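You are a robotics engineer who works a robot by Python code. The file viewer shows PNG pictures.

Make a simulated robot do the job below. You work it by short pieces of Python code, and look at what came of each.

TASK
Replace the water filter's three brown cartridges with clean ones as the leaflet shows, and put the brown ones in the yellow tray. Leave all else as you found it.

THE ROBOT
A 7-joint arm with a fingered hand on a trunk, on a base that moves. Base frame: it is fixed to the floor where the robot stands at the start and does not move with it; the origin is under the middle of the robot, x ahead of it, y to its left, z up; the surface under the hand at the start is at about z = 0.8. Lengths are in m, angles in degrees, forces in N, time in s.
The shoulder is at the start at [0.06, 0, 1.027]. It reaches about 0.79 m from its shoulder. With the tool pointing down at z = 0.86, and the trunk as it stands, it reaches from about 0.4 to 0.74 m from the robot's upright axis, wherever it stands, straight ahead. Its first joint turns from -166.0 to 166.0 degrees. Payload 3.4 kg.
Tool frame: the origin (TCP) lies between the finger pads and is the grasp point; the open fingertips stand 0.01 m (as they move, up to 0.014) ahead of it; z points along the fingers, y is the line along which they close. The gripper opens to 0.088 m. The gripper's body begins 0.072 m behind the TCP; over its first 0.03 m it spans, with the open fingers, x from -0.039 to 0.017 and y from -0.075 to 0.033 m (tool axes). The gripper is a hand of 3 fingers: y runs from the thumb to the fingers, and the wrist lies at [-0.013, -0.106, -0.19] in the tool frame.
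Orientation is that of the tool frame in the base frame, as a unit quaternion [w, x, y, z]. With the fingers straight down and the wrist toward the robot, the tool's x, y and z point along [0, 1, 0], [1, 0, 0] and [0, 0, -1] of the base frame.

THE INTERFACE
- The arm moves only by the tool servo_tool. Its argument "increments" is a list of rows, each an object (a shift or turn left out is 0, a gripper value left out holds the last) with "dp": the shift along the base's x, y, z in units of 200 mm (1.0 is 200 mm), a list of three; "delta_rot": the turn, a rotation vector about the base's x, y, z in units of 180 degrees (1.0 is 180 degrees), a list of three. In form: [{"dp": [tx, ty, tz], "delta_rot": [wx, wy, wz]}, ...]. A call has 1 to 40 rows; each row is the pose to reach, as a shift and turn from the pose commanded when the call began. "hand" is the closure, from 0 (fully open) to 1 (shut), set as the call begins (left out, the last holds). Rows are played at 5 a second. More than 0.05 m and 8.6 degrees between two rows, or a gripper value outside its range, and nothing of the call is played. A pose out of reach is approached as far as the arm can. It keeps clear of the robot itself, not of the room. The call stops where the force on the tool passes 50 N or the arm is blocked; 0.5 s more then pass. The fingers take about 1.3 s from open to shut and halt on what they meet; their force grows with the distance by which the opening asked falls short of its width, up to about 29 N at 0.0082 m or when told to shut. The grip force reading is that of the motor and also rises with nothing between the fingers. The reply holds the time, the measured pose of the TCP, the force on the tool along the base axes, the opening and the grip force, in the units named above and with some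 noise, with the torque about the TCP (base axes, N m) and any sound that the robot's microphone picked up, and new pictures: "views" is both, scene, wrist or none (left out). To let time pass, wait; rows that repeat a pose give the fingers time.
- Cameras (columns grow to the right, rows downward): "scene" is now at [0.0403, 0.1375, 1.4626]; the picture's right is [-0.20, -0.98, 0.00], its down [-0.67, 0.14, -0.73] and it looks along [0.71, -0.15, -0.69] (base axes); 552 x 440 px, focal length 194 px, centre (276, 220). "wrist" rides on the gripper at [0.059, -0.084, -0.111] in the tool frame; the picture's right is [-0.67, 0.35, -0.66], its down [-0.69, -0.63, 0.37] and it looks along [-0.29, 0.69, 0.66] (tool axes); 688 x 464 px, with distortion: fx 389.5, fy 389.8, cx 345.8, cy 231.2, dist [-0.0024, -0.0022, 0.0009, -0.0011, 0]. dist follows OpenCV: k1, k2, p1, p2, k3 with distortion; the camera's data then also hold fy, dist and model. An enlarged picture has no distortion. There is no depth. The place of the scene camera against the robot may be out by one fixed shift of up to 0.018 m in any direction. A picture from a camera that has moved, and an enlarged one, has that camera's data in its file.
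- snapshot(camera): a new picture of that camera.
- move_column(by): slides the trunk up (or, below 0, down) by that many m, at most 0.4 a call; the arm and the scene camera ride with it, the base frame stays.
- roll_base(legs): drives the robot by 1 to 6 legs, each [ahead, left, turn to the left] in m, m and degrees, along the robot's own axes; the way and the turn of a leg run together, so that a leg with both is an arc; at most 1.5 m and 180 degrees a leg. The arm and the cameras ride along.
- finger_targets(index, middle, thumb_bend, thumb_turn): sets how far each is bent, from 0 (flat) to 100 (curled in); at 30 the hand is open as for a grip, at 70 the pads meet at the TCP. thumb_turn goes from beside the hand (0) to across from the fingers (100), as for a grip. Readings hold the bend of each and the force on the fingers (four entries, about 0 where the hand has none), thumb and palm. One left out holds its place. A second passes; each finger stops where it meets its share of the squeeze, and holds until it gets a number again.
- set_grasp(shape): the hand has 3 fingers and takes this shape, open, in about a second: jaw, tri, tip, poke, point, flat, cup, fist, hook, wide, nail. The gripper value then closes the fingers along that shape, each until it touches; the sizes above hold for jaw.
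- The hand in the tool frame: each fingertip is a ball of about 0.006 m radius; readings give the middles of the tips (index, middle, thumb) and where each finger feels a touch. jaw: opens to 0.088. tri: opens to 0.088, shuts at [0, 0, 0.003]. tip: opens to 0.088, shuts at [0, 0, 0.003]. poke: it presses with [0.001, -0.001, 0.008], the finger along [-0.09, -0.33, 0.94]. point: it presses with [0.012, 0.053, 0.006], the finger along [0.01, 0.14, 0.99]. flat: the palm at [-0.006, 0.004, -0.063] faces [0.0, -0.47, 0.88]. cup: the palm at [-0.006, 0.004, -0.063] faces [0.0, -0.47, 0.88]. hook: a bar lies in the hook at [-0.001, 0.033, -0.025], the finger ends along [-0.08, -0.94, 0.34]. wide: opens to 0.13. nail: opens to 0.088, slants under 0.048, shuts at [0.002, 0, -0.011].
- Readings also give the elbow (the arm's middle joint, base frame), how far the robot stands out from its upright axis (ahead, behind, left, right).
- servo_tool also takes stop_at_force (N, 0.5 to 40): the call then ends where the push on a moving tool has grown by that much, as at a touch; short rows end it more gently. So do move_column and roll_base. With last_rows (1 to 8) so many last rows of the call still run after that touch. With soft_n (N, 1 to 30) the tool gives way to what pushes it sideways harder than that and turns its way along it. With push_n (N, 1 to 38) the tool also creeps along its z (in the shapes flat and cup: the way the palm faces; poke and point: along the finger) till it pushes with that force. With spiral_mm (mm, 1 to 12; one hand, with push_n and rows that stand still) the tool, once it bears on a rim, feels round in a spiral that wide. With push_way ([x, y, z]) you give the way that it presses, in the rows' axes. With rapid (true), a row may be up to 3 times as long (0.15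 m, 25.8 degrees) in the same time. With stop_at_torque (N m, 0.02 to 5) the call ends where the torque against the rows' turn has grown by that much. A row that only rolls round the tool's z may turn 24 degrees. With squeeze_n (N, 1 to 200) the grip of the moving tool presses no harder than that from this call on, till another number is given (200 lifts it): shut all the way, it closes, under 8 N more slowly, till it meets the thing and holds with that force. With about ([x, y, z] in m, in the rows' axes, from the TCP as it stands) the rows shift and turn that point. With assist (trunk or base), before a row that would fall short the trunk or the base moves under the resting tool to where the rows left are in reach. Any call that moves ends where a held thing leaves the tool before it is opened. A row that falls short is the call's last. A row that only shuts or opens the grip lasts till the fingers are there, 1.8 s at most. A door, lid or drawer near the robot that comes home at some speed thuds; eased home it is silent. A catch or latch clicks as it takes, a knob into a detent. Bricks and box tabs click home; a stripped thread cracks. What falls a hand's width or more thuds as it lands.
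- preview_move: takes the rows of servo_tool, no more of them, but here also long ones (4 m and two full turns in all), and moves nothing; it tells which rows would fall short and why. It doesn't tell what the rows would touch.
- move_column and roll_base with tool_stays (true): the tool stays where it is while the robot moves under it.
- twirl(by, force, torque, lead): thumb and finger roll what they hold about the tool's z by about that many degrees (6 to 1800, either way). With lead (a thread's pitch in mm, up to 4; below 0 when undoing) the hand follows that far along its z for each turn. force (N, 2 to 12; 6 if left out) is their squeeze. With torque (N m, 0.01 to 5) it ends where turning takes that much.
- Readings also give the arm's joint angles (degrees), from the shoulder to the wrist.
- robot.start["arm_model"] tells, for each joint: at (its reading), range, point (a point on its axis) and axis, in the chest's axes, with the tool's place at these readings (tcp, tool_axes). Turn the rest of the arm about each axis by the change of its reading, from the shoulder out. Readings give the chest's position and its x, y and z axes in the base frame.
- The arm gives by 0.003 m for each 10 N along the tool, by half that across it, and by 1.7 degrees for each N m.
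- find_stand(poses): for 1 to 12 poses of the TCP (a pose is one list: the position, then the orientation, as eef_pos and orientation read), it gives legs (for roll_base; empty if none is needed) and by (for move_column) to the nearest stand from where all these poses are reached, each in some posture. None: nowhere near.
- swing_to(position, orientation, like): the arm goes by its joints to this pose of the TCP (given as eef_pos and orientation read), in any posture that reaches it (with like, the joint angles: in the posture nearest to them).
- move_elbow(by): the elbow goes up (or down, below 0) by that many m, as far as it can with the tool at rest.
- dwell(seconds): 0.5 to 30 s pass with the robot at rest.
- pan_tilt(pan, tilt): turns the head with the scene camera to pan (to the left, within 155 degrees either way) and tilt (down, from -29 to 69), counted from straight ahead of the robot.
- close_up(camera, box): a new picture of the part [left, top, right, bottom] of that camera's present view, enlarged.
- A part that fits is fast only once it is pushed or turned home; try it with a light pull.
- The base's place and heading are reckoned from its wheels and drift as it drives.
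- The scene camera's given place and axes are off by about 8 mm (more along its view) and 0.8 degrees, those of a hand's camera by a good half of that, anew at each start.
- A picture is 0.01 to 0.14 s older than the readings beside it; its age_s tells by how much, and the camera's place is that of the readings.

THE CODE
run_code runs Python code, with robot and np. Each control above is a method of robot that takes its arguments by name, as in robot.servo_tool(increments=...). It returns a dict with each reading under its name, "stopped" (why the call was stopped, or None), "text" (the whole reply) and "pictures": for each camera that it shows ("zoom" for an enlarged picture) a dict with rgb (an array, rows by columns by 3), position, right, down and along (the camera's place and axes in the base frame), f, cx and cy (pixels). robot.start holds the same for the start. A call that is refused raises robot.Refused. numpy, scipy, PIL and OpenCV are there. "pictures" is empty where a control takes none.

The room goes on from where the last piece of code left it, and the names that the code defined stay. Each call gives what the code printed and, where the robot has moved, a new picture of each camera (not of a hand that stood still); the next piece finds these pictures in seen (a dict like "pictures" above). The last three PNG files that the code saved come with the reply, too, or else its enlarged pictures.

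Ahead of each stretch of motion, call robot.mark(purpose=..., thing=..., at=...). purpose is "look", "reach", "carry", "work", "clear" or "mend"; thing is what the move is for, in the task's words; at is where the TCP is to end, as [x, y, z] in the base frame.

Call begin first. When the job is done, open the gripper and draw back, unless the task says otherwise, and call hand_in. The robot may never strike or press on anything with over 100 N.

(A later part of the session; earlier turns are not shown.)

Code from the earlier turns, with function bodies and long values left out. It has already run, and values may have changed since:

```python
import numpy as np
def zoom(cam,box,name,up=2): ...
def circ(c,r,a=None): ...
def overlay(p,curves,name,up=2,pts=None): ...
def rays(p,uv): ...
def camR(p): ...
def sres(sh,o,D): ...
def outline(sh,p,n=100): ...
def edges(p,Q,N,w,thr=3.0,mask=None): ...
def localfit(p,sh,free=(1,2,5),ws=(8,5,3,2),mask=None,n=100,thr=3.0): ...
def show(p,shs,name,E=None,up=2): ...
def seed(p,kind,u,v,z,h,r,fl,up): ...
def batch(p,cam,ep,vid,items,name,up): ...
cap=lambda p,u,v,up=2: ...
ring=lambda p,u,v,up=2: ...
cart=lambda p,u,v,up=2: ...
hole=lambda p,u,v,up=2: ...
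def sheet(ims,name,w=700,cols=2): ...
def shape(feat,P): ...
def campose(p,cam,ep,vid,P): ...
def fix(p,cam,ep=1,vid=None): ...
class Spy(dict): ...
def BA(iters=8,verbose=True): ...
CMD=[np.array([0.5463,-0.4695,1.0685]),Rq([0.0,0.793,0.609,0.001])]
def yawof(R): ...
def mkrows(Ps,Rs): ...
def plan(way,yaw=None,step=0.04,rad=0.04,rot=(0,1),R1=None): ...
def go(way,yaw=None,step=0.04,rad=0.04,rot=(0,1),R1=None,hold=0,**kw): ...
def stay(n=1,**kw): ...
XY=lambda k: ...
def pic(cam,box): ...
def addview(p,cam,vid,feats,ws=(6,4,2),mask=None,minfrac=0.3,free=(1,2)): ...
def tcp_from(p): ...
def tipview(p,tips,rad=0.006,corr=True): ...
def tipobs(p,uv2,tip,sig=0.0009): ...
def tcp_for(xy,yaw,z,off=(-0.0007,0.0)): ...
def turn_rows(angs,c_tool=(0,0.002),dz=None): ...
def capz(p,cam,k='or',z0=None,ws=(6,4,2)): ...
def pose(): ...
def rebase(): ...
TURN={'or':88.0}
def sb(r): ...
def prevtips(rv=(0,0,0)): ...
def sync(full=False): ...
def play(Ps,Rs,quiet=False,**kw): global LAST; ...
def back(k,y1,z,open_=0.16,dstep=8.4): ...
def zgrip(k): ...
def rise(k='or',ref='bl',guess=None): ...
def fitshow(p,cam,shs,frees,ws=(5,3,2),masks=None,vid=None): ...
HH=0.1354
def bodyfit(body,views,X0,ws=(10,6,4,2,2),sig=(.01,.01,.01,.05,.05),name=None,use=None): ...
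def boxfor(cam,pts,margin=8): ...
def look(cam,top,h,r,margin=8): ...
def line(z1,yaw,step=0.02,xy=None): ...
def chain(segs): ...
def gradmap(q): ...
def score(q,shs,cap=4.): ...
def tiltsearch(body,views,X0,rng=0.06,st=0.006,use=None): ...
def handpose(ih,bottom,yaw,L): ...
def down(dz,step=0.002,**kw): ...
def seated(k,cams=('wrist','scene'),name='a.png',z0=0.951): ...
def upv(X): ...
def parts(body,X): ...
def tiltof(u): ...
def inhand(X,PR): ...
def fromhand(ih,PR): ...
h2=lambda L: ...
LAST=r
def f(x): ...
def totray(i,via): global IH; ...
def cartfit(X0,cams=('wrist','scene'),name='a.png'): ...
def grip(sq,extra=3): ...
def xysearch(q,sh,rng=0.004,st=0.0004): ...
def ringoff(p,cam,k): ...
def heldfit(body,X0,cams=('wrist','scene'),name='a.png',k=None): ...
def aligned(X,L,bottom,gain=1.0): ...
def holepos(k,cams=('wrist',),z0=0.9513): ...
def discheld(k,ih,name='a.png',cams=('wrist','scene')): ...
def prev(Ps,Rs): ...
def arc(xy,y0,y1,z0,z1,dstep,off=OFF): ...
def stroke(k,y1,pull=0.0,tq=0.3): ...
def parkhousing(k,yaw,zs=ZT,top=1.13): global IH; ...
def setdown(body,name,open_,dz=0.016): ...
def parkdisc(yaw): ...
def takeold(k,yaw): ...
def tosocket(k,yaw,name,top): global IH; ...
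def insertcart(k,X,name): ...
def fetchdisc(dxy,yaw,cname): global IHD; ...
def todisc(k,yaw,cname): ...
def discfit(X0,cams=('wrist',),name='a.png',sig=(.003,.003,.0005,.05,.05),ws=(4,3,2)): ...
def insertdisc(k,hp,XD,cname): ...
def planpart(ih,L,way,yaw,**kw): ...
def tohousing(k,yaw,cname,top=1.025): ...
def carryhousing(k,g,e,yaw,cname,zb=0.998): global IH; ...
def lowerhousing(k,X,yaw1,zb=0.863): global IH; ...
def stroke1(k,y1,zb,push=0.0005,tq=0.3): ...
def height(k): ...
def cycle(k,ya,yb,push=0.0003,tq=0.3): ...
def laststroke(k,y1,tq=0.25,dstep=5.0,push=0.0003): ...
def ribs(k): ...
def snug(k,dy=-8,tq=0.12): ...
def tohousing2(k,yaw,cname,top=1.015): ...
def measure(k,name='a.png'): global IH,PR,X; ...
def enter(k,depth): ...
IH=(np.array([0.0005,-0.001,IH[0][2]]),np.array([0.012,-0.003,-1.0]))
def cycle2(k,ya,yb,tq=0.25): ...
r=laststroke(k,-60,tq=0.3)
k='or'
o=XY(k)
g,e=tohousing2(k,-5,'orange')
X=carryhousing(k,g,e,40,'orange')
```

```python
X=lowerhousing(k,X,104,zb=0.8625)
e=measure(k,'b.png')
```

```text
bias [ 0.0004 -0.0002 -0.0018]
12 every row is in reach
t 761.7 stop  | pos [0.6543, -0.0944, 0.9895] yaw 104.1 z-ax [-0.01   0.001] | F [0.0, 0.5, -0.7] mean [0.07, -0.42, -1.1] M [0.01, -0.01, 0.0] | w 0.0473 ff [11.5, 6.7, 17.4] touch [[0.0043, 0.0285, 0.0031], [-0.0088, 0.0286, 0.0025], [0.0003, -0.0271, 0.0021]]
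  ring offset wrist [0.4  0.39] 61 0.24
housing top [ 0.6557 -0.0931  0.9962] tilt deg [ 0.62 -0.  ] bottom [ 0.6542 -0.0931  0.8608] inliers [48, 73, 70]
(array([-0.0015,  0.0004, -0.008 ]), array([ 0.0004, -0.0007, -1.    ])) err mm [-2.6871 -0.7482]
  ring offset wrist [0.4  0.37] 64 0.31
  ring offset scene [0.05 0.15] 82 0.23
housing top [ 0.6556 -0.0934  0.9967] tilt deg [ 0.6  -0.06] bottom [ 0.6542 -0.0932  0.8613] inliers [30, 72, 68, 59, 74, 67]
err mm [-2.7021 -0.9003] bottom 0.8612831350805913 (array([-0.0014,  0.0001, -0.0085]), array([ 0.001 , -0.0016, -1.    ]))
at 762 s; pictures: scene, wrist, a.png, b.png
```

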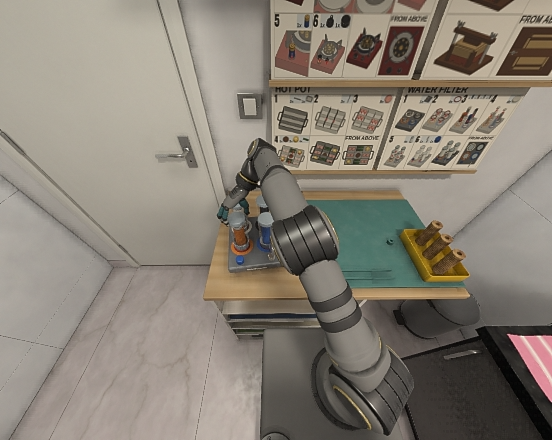

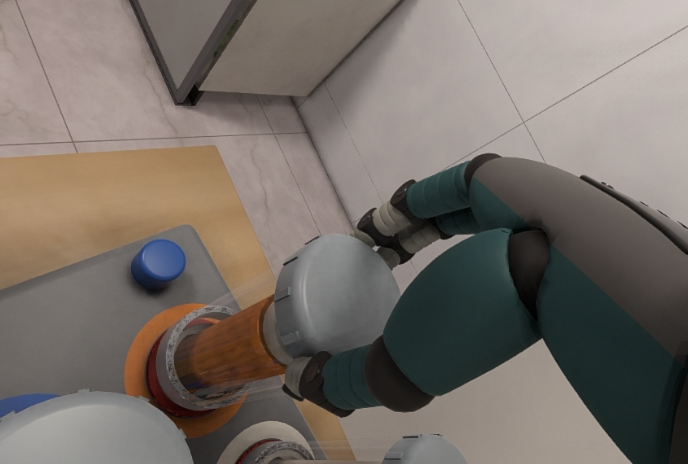

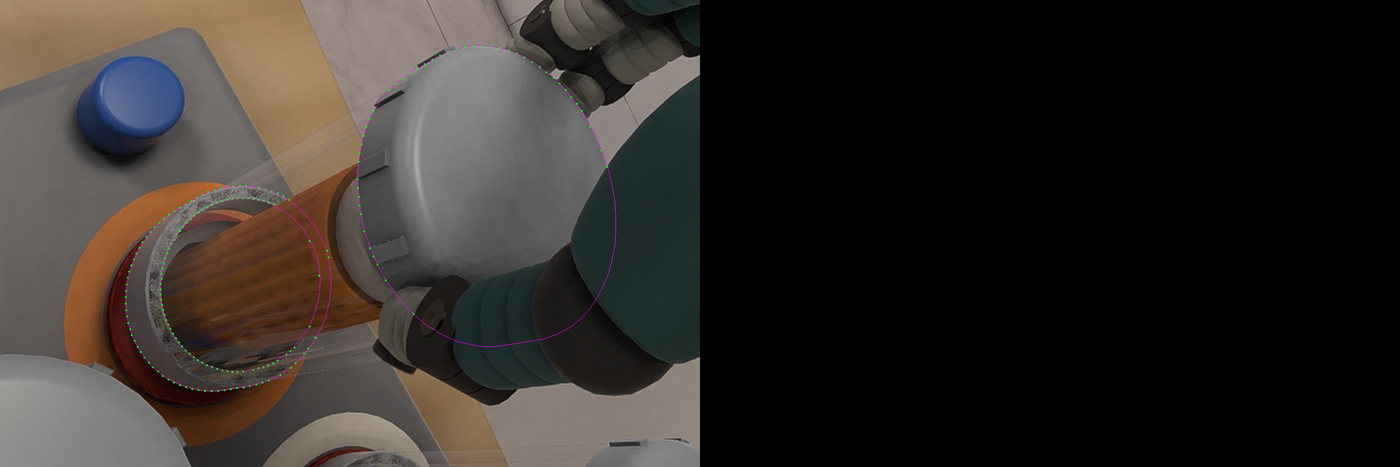

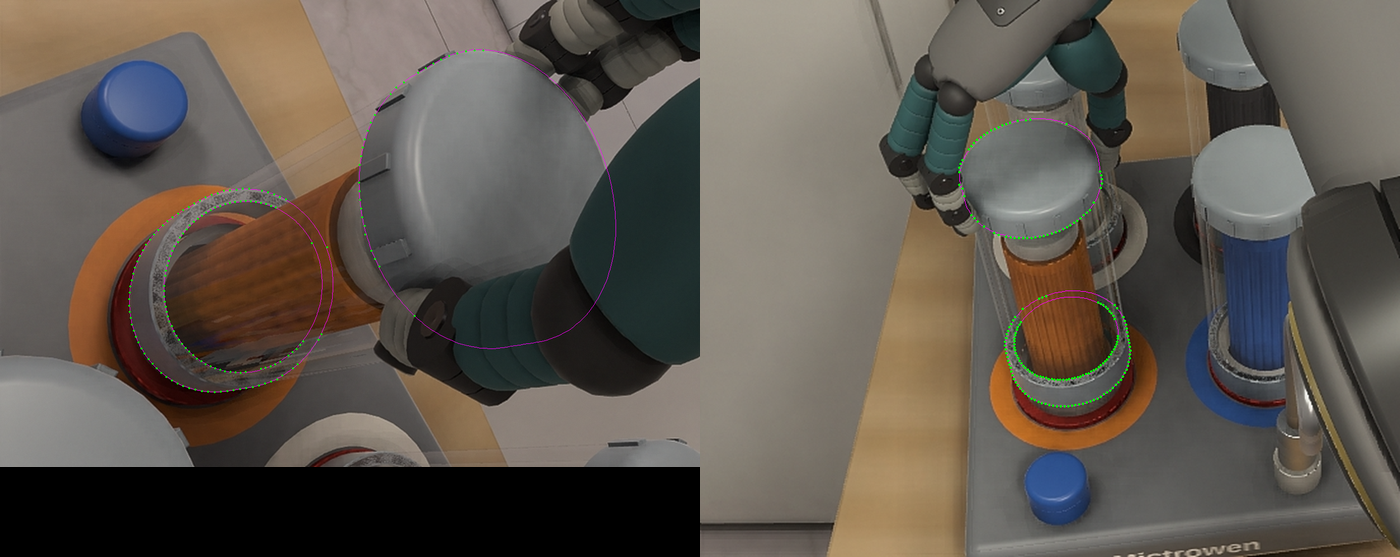

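```python
P=CMD[0]+[-e[0],-e[1],-0.0008]
r=play([(P+CMD[0])/2,P,P],[CMD[1]]*3)
e=measure(k)
if np.linalg.norm(e)<0.00065:
    r=enter(k,X[2]-HH-0.8510);e=measure(k,'b.png')
```

```text
t 762.5 stop  | pos [0.6567, -0.0911, 0.9896] yaw 104.0 z-ax [-0.01   0.001] | F [-0.1, 0.3, -1.0] mean None M [-0.02, -0.01, 0.0] | w 0.0473 ff [11.4, 6.7, 17.5] touch [[0.0035, 0.0288, 0.0031], [-0.0093, 0.0289, 0.0032], [0.0003, -0.0269, 0.0031]]
  ring offset wrist [-0.97  0.71] 63 0.23
  ring offset scene [0.02 0.11] 78 0.14
housing top [ 0.6581 -0.0919  0.9955] tilt deg [ 0.65 -0.03] bottom [ 0.6566 -0.0919  0.8601] inliers [44, 68, 67, 58, 72, 68]
err mm [-0.3666  0.4612] bottom 0.8601314095454443 (array([-0.0027, -0.0003, -0.0081]), array([ 0.0006, -0.0007, -1.    ]))
t 764.3 stop stopped in row 6: the force on the tool changed by as much as was aske | pos [0.6564, -0.0928, 0.9805] yaw 104.1 z-ax [-0.01   0.001] | F [-3.7, -2.0, -2.1] mean None M [0.0, 0.03, 0.03] | w 0.0473 ff [11.7, 5.9, 18.0] touch [[0.0033, 0.029, 0.0033], [-0.0092, 0.0281, 0.0035], [0.0004, -0.0274, 0.0035]]
  ring offset wrist [ 0.77 -0.76] 62 0.18
  ring offset scene [0.06 0.1 ] 82 0.23
housing top [ 0.6571 -0.0927  0.988 ] tilt deg [ 0.06 -0.2 ] bottom [ 0.6569 -0.0923  0.8526] inliers [44, 72, 68, 62, 74, 64]
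err mm [0.0092 0.0501] bottom 0.8526121279754717 (array([-0.0005,  0.0013, -0.008 ]), array([ 0.0109, -0.0027, -0.9999]))
at 764 s; pictures: scene, wrist, a.png, b.png
```

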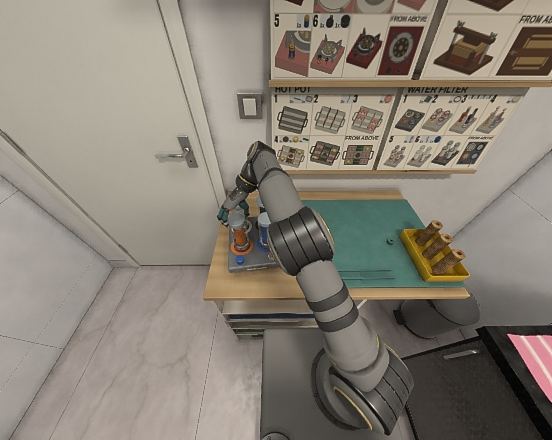

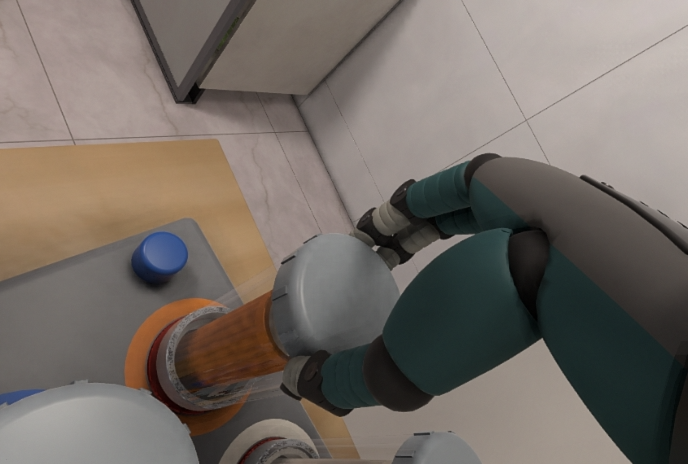

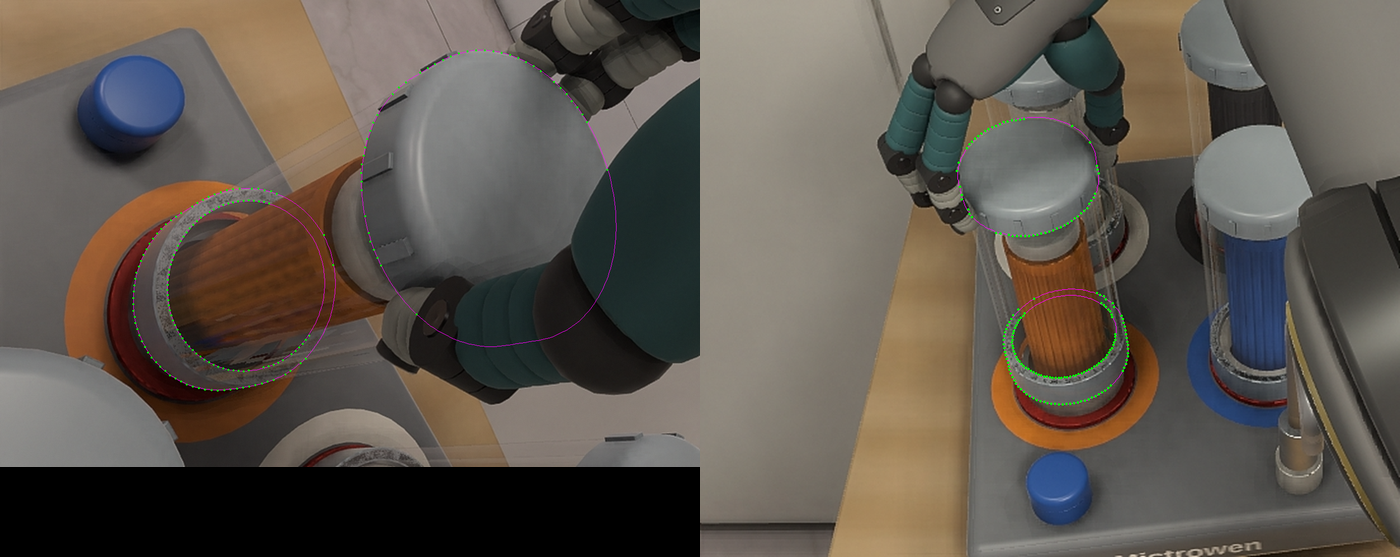

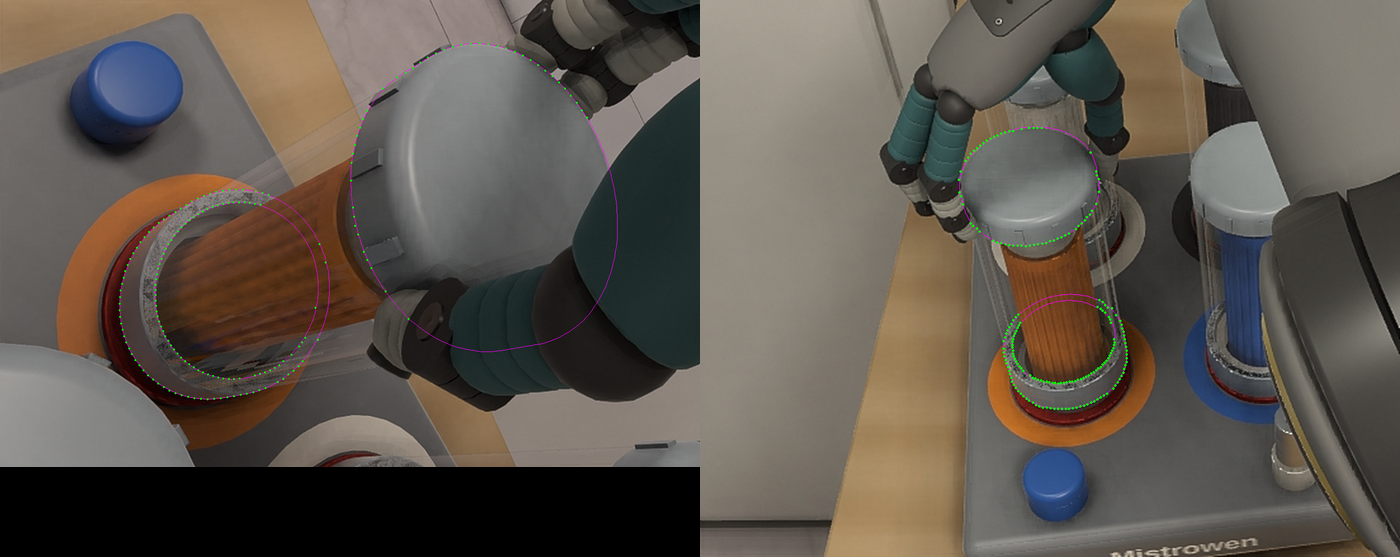

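```python
TURN[k]=1108.
IH=(np.array([-0.0012,0.0005,IH[0][2]]),np.array([0.006,-0.001,-1.0]))
robot.mark(purpose="work", thing="screw the orange ring's housing down", at=[float(o[0]),float(o[1]),0.9735])
r=stroke1(k,-68,X[2]-HH)
if not r['stopped']:
    for i in range(2):
        r=cycle2(k,106,-68)
        if r['stopped']: break
print(TURN)
```

```text
[-0.0014 -0.0013 -0.0023]
t 769.2 stop  | pos [0.6568, -0.09, 0.9793] yaw -68.1 z-ax [ 0.02 -0.  ] | F [0.6, 4.8, 3.1] mean None M [0.0, 0.0, 0.05] | w 0.0462 ff [10.1, 5.5, 18.5] touch [[0.0034, 0.0282, 0.0046], [-0.0079, 0.0283, 0.0029], [0.0008, -0.0279, 0.0019]]
t 776.0 stop  | pos [0.6573, -0.0917, 0.9804] yaw 106.1 z-ax [-0.01   0.003] | F [0.0, -1.1, -0.3] mean None M [0.0, -0.02, -0.02] | w 0.0724 ff [0.0, 0.0, 0.1] touch None
t 778.1 stop  | pos [0.6572, -0.0927, 0.981] yaw 105.9 z-ax [-0.01   0.003] | F [0.4, 0.5, 0.5] mean [0.2, 1.0, 0.53] M [0.04, 0.04, -0.06] | w 0.0489 ff [11.5, 5.5, 16.2] touch [[0.0049, 0.0275, 0.0029], [-0.0087, 0.0271, 0.0033], [-0.0003, -0.028, 0.0031]]
expected mm 7.8 {'cap_or': (7.49, 80), 'cap_bl': (0.18, 62), 'ring_bl': (0.27, 65)}
t 783.1 stop  | pos [0.6572, -0.0913, 0.9797] yaw -67.9 z-ax [ 0.015 -0.005] | F [-0.7, 0.0, 0.1] mean None M [0.02, -0.02, 0.06] | w 0.0473 ff [11.8, 5.8, 17.5] touch [[0.0051, 0.0278, 0.0039], [-0.0082, 0.0269, 0.0023], [-0.0014, -0.0279, 0.003]]
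t 789.1 stop  | pos [0.6568, -0.0928, 0.9792] yaw 105.9 z-ax [-0.014  0.002] | F [0.8, -0.9, -0.9] mean None M [0.0, 0.01, 0.01] | w 0.0746 ff [0.1, 0.0, 0.0] touch None
t 791.4 stop  | pos [0.6566, -0.0927, 0.9788] yaw 106.0 z-ax [-0.017  0.004] | F [0.0, 0.4, -0.2] mean [-0.44, -0.12, -0.35] M [-0.01, 0.02, 0.06] | w 0.048 ff [11.0, 6.4, 17.2] touch [[0.0039, 0.0286, 0.0035], [-0.0085, 0.0287, 0.0029], [0.0002, -0.0277, 0.0033]]
expected mm 6.35 {'cap_or': (6.18, 78), 'cap_bl': (0.22, 70), 'ring_bl': (0.3, 59)}
t 796.5 stop  | pos [0.6577, -0.0906, 0.9775] yaw -68.3 z-ax [ 0.017 -0.005] | F [1.9, 3.3, 0.6] mean None M [0.01, 0.02, 0.03] | w 0.0472 ff [10.9, 6.1, 18.3] touch [[0.004, 0.0279, 0.003], [-0.0074, 0.0288, 0.0029], [-0.0001, -0.0279, 0.0034]]
{'or': 588.0001062334077, 'bk': 0.0, 'wh': 0.0}
at 797 s; pictures: scene, wrist, 1715_zoom.png, 1720_zoom.png
```

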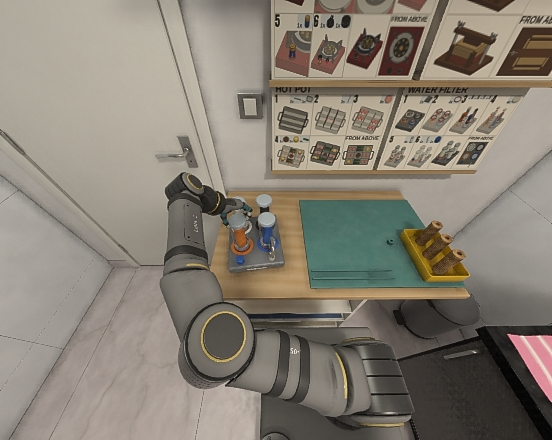

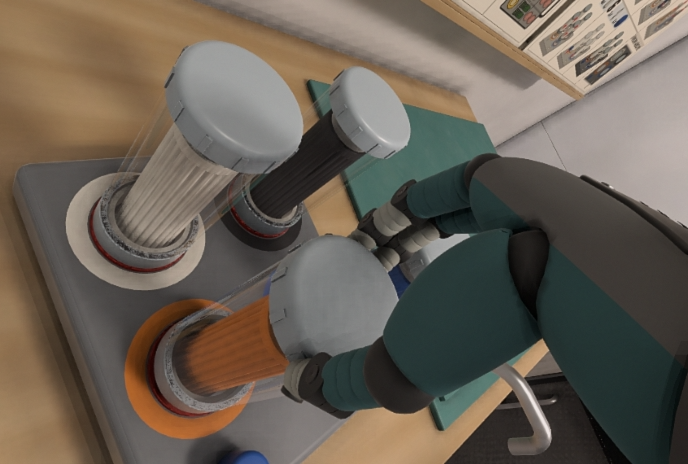

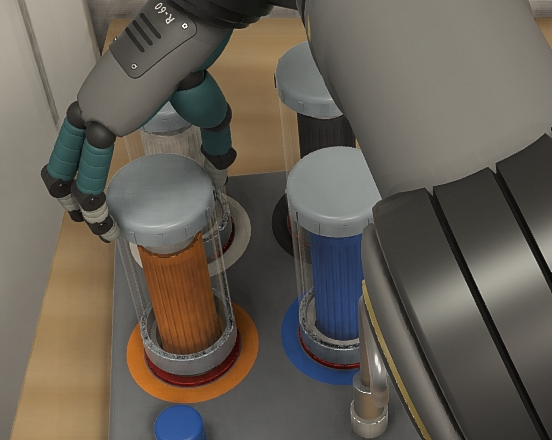

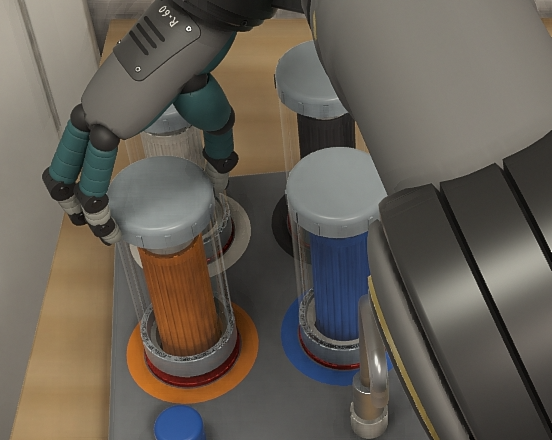

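```python
for i in range(3):
    r=cycle2(k,104,-66)
    if r['stopped']: break
print(TURN)
if not r['stopped']:
    back(k,60,zgrip(k));grip(18)
    r=laststroke(k,-60,tq=0.3)
    print(r['text'].splitlines()[-1]);print(TURN)
```

```text
t 802.4 stop  | pos [0.6574, -0.0914, 0.9776] yaw 103.9 z-ax [-0.01   0.001] | F [0.8, 0.7, 0.0] mean None M [0.01, 0.0, 0.0] | w 0.0749 ff [0.1, 0.1, 0.0] touch None
t 805.1 stop  | pos [0.6574, -0.0913, 0.9772] yaw 103.9 z-ax [-0.01   0.001] | F [-0.4, 0.6, -0.2] mean [0.03, 0.26, 0.09] M [0.02, 0.03, 0.04] | w 0.0471 ff [10.9, 6.3, 16.9] touch [[0.0051, 0.0293, 0.0039], [-0.0093, 0.0275, 0.0029], [0.0004, -0.0272, 0.003]]
expected mm 4.9 {'cap_or': (4.58, 85), 'cap_bl': (0.19, 66), 'ring_bl': (0.23, 57)}
t 810.0 stop  | pos [0.6572, -0.0907, 0.9764] yaw -66.2 z-ax [ 0.013 -0.012] | F [1.7, 0.3, 0.1] mean None M [0.01, -0.01, 0.02] | w 0.0466 ff [11.6, 5.9, 17.1] touch [[0.0046, 0.028, 0.0026], [-0.0078, 0.026, 0.0031], [0.0002, -0.0275, 0.0032]]
t 816.1 stop  | pos [0.656, -0.0942, 0.977] yaw 103.9 z-ax [-0.011  0.005] | F [0.3, 0.7, -0.4] mean None M [-0.02, -0.01, 0.0] | w 0.075 ff [0.0, 0.0, 0.0] touch None
t 818.0 stop  | pos [0.6562, -0.0929, 0.9768] yaw 103.9 z-ax [-0.011  0.005] | F [-1.9, 0.2, 0.2] mean [-0.32, 0.75, -0.12] M [0.03, 0.02, 0.01] | w 0.0479 ff [12.0, 6.2, 16.9] touch [[0.004, 0.0289, 0.0035], [-0.0095, 0.0288, 0.0028], [-0.0006, -0.0264, 0.0028]]
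expected mm 3.48 {'cap_or': (3.38, 74), 'cap_bl': (0.15, 92), 'ring_bl': (0.3, 64)}
t 823.0 stop  | pos [0.6599, -0.0913, 0.9764] yaw -65.8 z-ax [ 0.02  -0.008] | F [1.8, 4.7, 0.4] mean None M [-0.01, 0.02, 0.02] | w 0.0463 ff [11.4, 5.5, 19.0] touch [[0.0049, 0.0271, 0.0026], [-0.0085, 0.0275, 0.0039], [-0.0008, -0.0283, 0.0026]]
t 829.5 stop  | pos [0.6559, -0.0926, 0.976] yaw 104.0 z-ax [-0.012  0.003] | F [0.5, 0.2, 0.4] mean None M [0.01, 0.02, 0.02] | w 0.0753 ff [0.1, 0.0, 0.1] touch None
t 831.3 stop  | pos [0.6561, -0.0927, 0.9758] yaw 103.9 z-ax [-0.012  0.003] | F [0.3, -0.5, -0.1] mean [-0.02, 0.0, 0.0] M [0.03, 0.0, -0.02] | w 0.0502 ff [8.7, 5.7, 14.6] touch [[0.0055, 0.0286, 0.004], [-0.0088, 0.028, 0.0027], [0.0002, -0.0272, 0.0029]]
expected mm 2.07 {'cap_or': (1.89, 74), 'cap_bl': (0.17, 88), 'ring_bl': (0.41, 61)}
t 836.2 stop  | pos [0.6578, -0.0911, 0.972] yaw -66.2 z-ax [ 0.013 -0.003] | F [2.3, 1.9, -0.5] mean None M [0.03, 0.02, 0.02] | w 0.047 ff [10.3, 7.1, 18.5] touch [[0.0047, 0.028, 0.0027], [-0.0078, 0.0274, 0.0026], [0.0, -0.0282, 0.0025]]
{'or': 78.00010623340768, 'bk': 0.0, 'wh': 0.0}
t 841.2 stop  | pos [0.6564, -0.0929, 0.9736] yaw 60.0 z-ax [-0.005  0.014] | F [-0.3, 0.9, -0.2] mean None M [0.0, -0.01, 0.03] | w 0.0735 ff [0.1, 0.1, 0.0] touch None
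t 843.0 stop  | pos [0.6562, -0.0926, 0.9734] yaw 60.0 z-ax [-0.002  0.015] | F [-0.3, 0.3, 0.6] mean [-0.03, 0.44, -0.03] M [-0.02, 0.01, -0.01] | w 0.0481 ff [11.5, 6.4, 17.5] touch [[0.0036, 0.0283, 0.003], [-0.0102, 0.0288, 0.003], [-0.0001, -0.0268, 0.0033]]
t 847.3 stop stopped in row 19: the torque grew by the amount asked; the commanded  | pos [0.6565, -0.0898, 0.9731] yaw -23.5 z-ax [0.014 0.007] | F [-1.0, -0.5, 0.4] mean None M [0.04, 0.01, 0.33] | w 0.0464 ff [10.9, 5.5, 17.6] touch [[0.0051, 0.0285, 0.0032], [-0.0076, 0.0284, 0.0037], [-0.0019, -0.028, 0.0021]]
stopped in row 19: the torque grew by the amount asked; the commanded pose is now the measured one
{'or': -6.046318187911552, 'bk': 0.0, 'wh': 0.0}
at 847 s; pictures: scene, wrist, 1726_zoom.png, 1730_zoom.png, 1734_zoom.png
```

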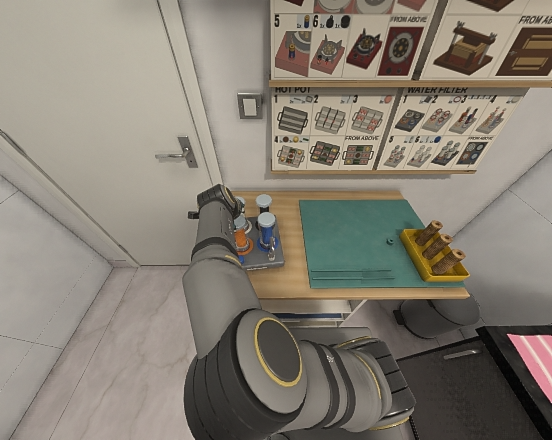

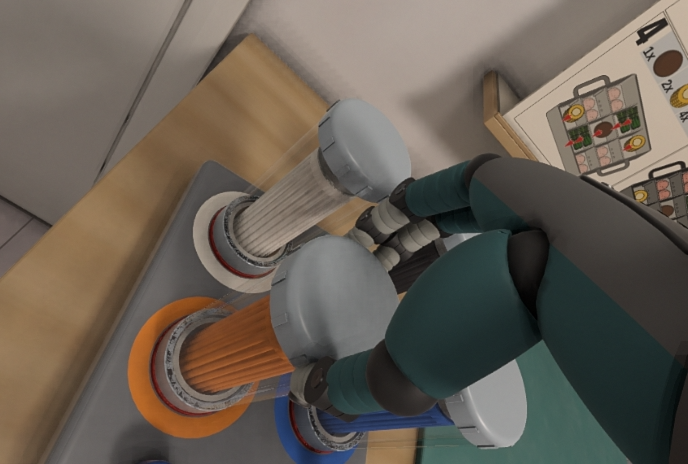

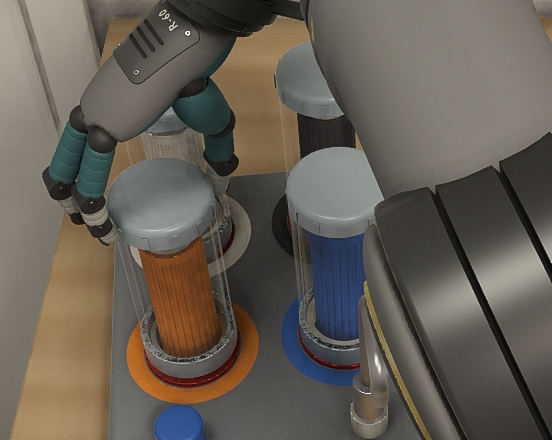

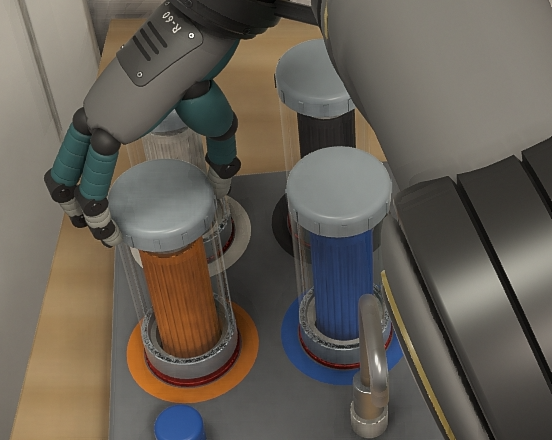

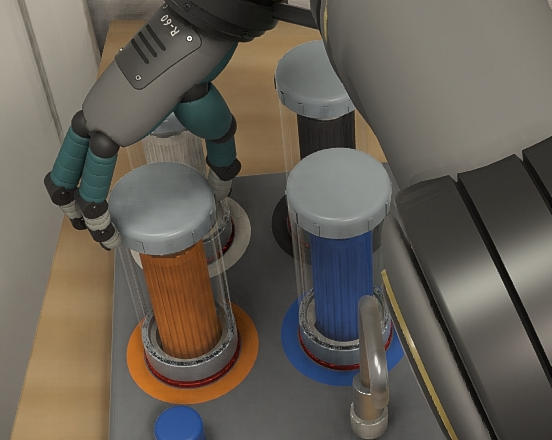

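```python
TURN['or']=0.
end=[0.60,-0.45,1.10]
robot.mark(purpose="clear", thing="water filter", at=end)
Ps,Rs=plan([[*CMD[0][:2],1.05],end],-15,step=0.04,rad=0.035,rot=(0.25,1))
t=prev(Ps,Rs);print(len(Ps),t,[np.round(p,3) for p in Ps[:6]]);assert t.startswith('every')
i=next(i for i,p in enumerate(Ps) if p[2]>1.035)
r=play([CMD[0].copy()]*2+Ps[:i+1],[CMD[1]]*2+Rs[:i+1],hand=0.16)
r=play(Ps[i+1:],Rs[i+1:],hand=0.0)
for kk in ('or','wh','bk'): rise(kk)
p=zoom('scene',[210,185,302,280],'a.png')
p=zoom('scene',[385,205,480,290],'b.png')
p=zoom('scene',[380,85,530,175],'c.png')
```

```text
13 every row is in reach [array([ 0.657, -0.09 ,  0.985]), array([ 0.657, -0.09 ,  1.013]), array([ 0.655, -0.104,  1.047]), array([ 0.649, -0.142,  1.057]), array([ 0.643, -0.18 ,  1.063]), array([ 0.637, -0.219,  1.068])]
t 849.7 stop  | pos [0.656, -0.106, 1.0482] yaw -24.0 z-ax [0.014 0.007] | F [0.3, 0.7, -0.9] mean None M [0.0, 0.0, -0.01] | w 0.0734 ff [0.0, 0.0, 0.1] touch None
t 853.0 stop  | pos [0.6008, -0.4482, 1.1] yaw -15.1 z-ax [0.014 0.011] | F [0.1, -0.2, 0.1] mean None M [0.02, 0.01, 0.01] | w 0.0832 ff [0.0, 0.0, 0.1] touch None
{'cap_or': (-0.18, 77), 'cap_bl': (0.12, 95), 'ring_bl': (0.24, 75)}
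{'cap_wh': (0.01, 95), 'cap_bl': (0.12, 95), 'ring_bl': (0.21, 77)}
{'cap_bk': (-0.21, 93), 'cap_bl': (0.13, 95), 'ring_bl': (0.21, 76)}
at 853 s; pictures: scene, wrist, a.png, b.png, c.png
```

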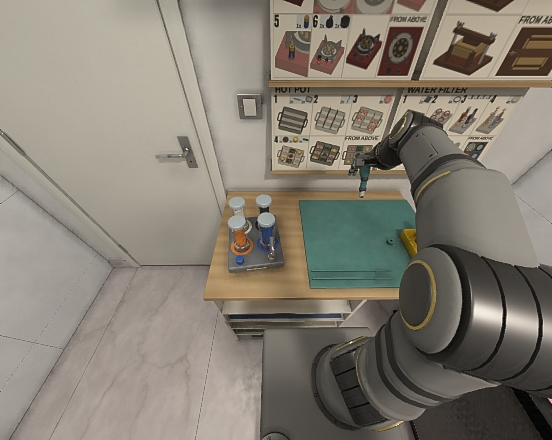

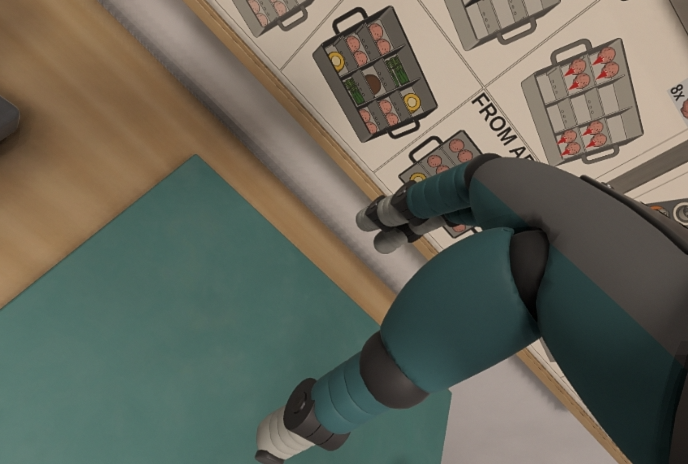

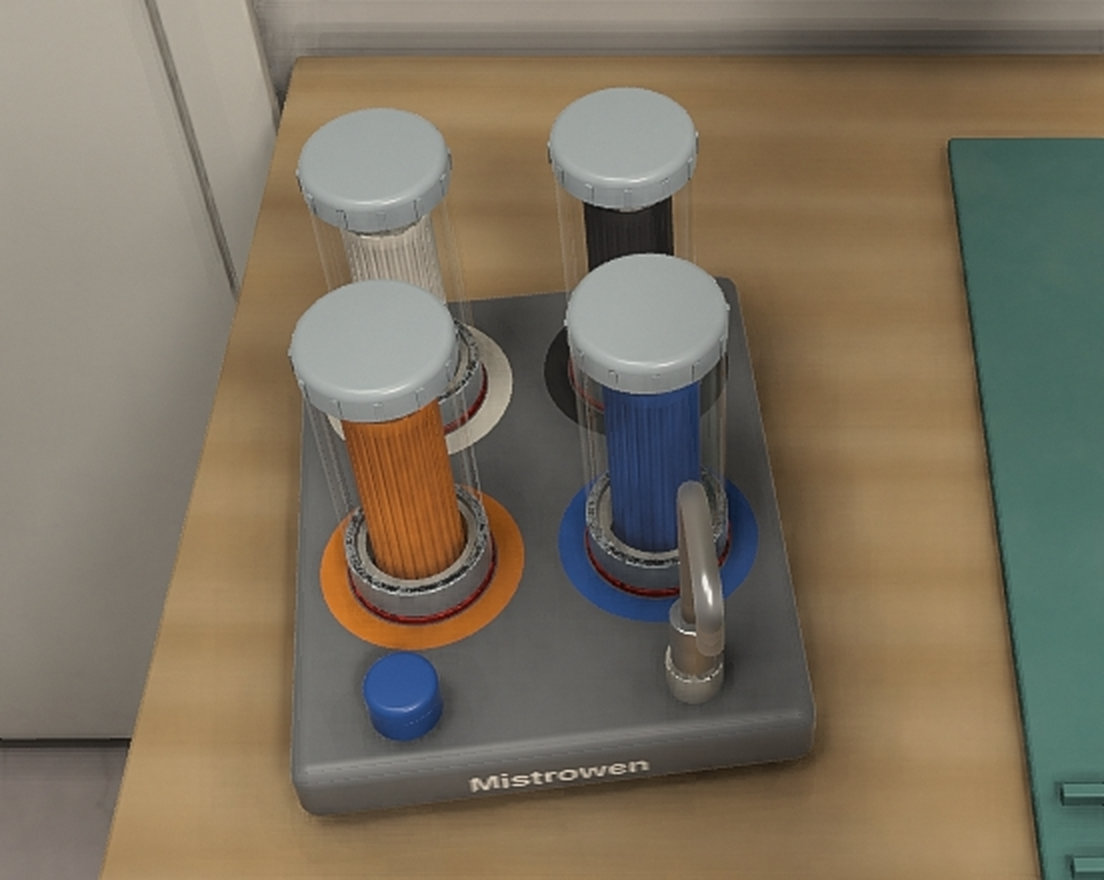

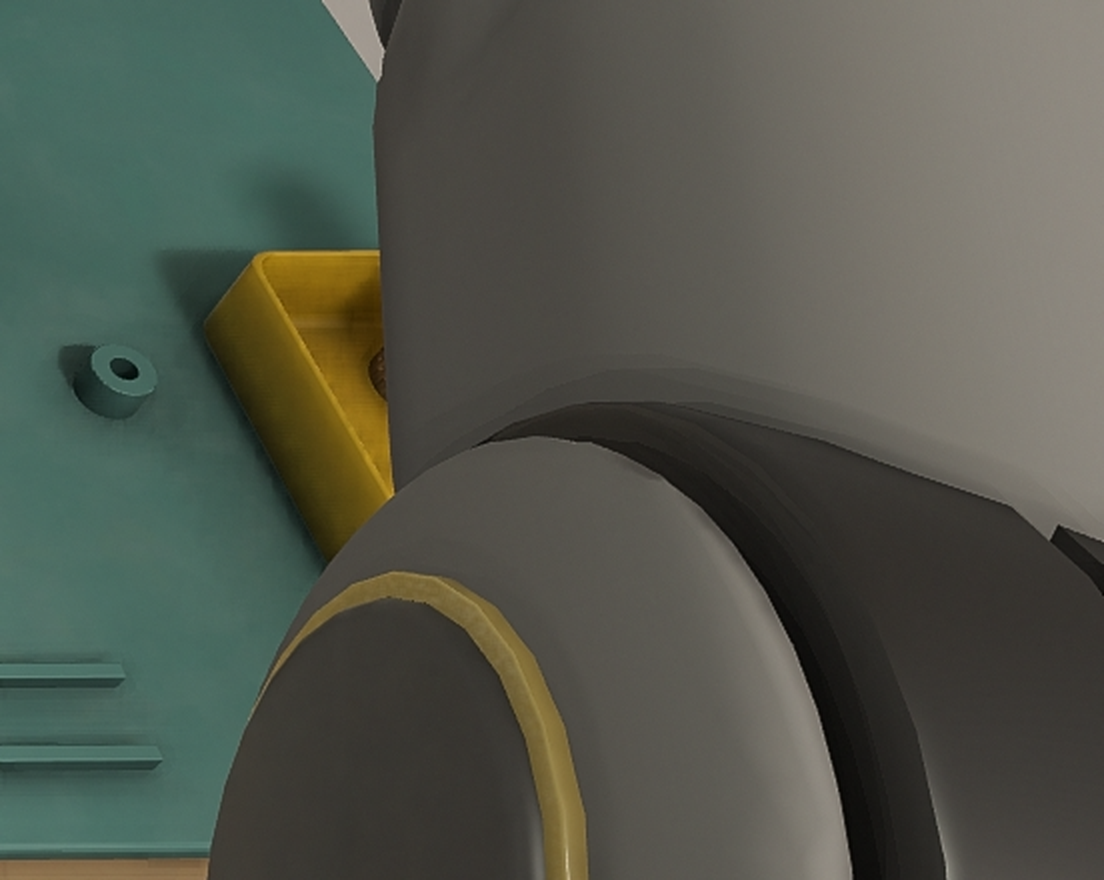

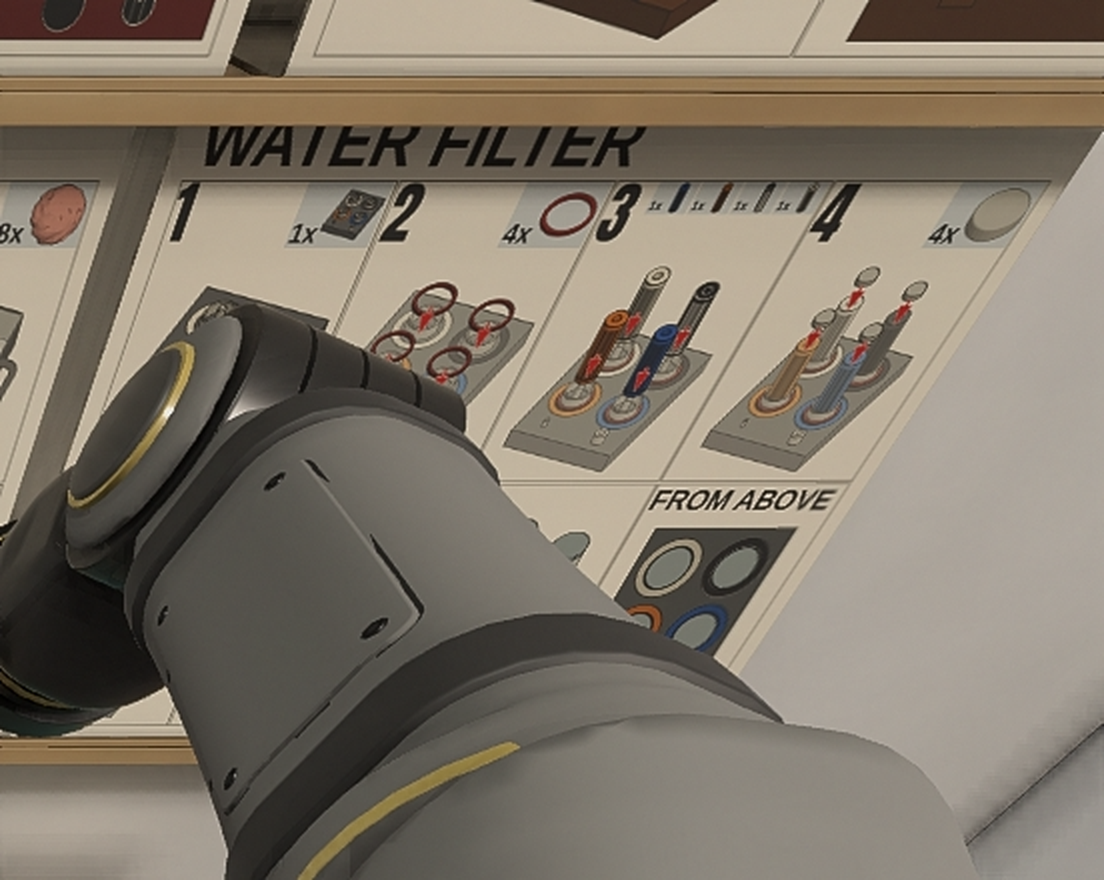

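```python
print(LAST['text'])
```

```text
time_s: 853.0
eef_pos: [0.6008, -0.4482, 1.1]
orientation: [0.0, 0.794, 0.608, 0.009]
ft_force: [0.1, -0.2, 0.1]
moment: [0.02, 0.01, 0.01]
gripper_width: 0.0832
gripper_force: 0.1
shape: jaw
bend: [30.0, 30.0, 33.0, 97.0]
finger forces: [0.0, 0.0, 0.1, 0.0, 0.1, 0.1]
fingertips: [[0.0053, 0.0507, 0.0026], [-0.0087, 0.0486, 0.0034], [0.0001, -0.0512, 0.0006]]
joint angles: [-107.9, 2.5, -126.0, 97.7, 17.5, 48.9, -24.3]
elbow: [0.2285, -0.2667, 1.2874]
joints allow a turn about the tool's z of: [120.0, -100.0]
trunk travel left (down, up): [-0.5, 0.09]
robot x, y, heading: [0.1426, -0.2468, -15.0]
stands out: [0.557, 0.276, 0.28, 0.27]
chest position: [0.143, -0.2436, 1.0271]
chest axes: [[0.9665, -0.2568, 0.0004], [0.2568, 0.9665, -0.0004], [-0.0003, 0.0005, 1.0]]
head pan, tilt: [0.0, 48.1]
at 853 s; pictures: none, as the robot has not moved
```

Request:
hand_in()

```text
Handed in.
```

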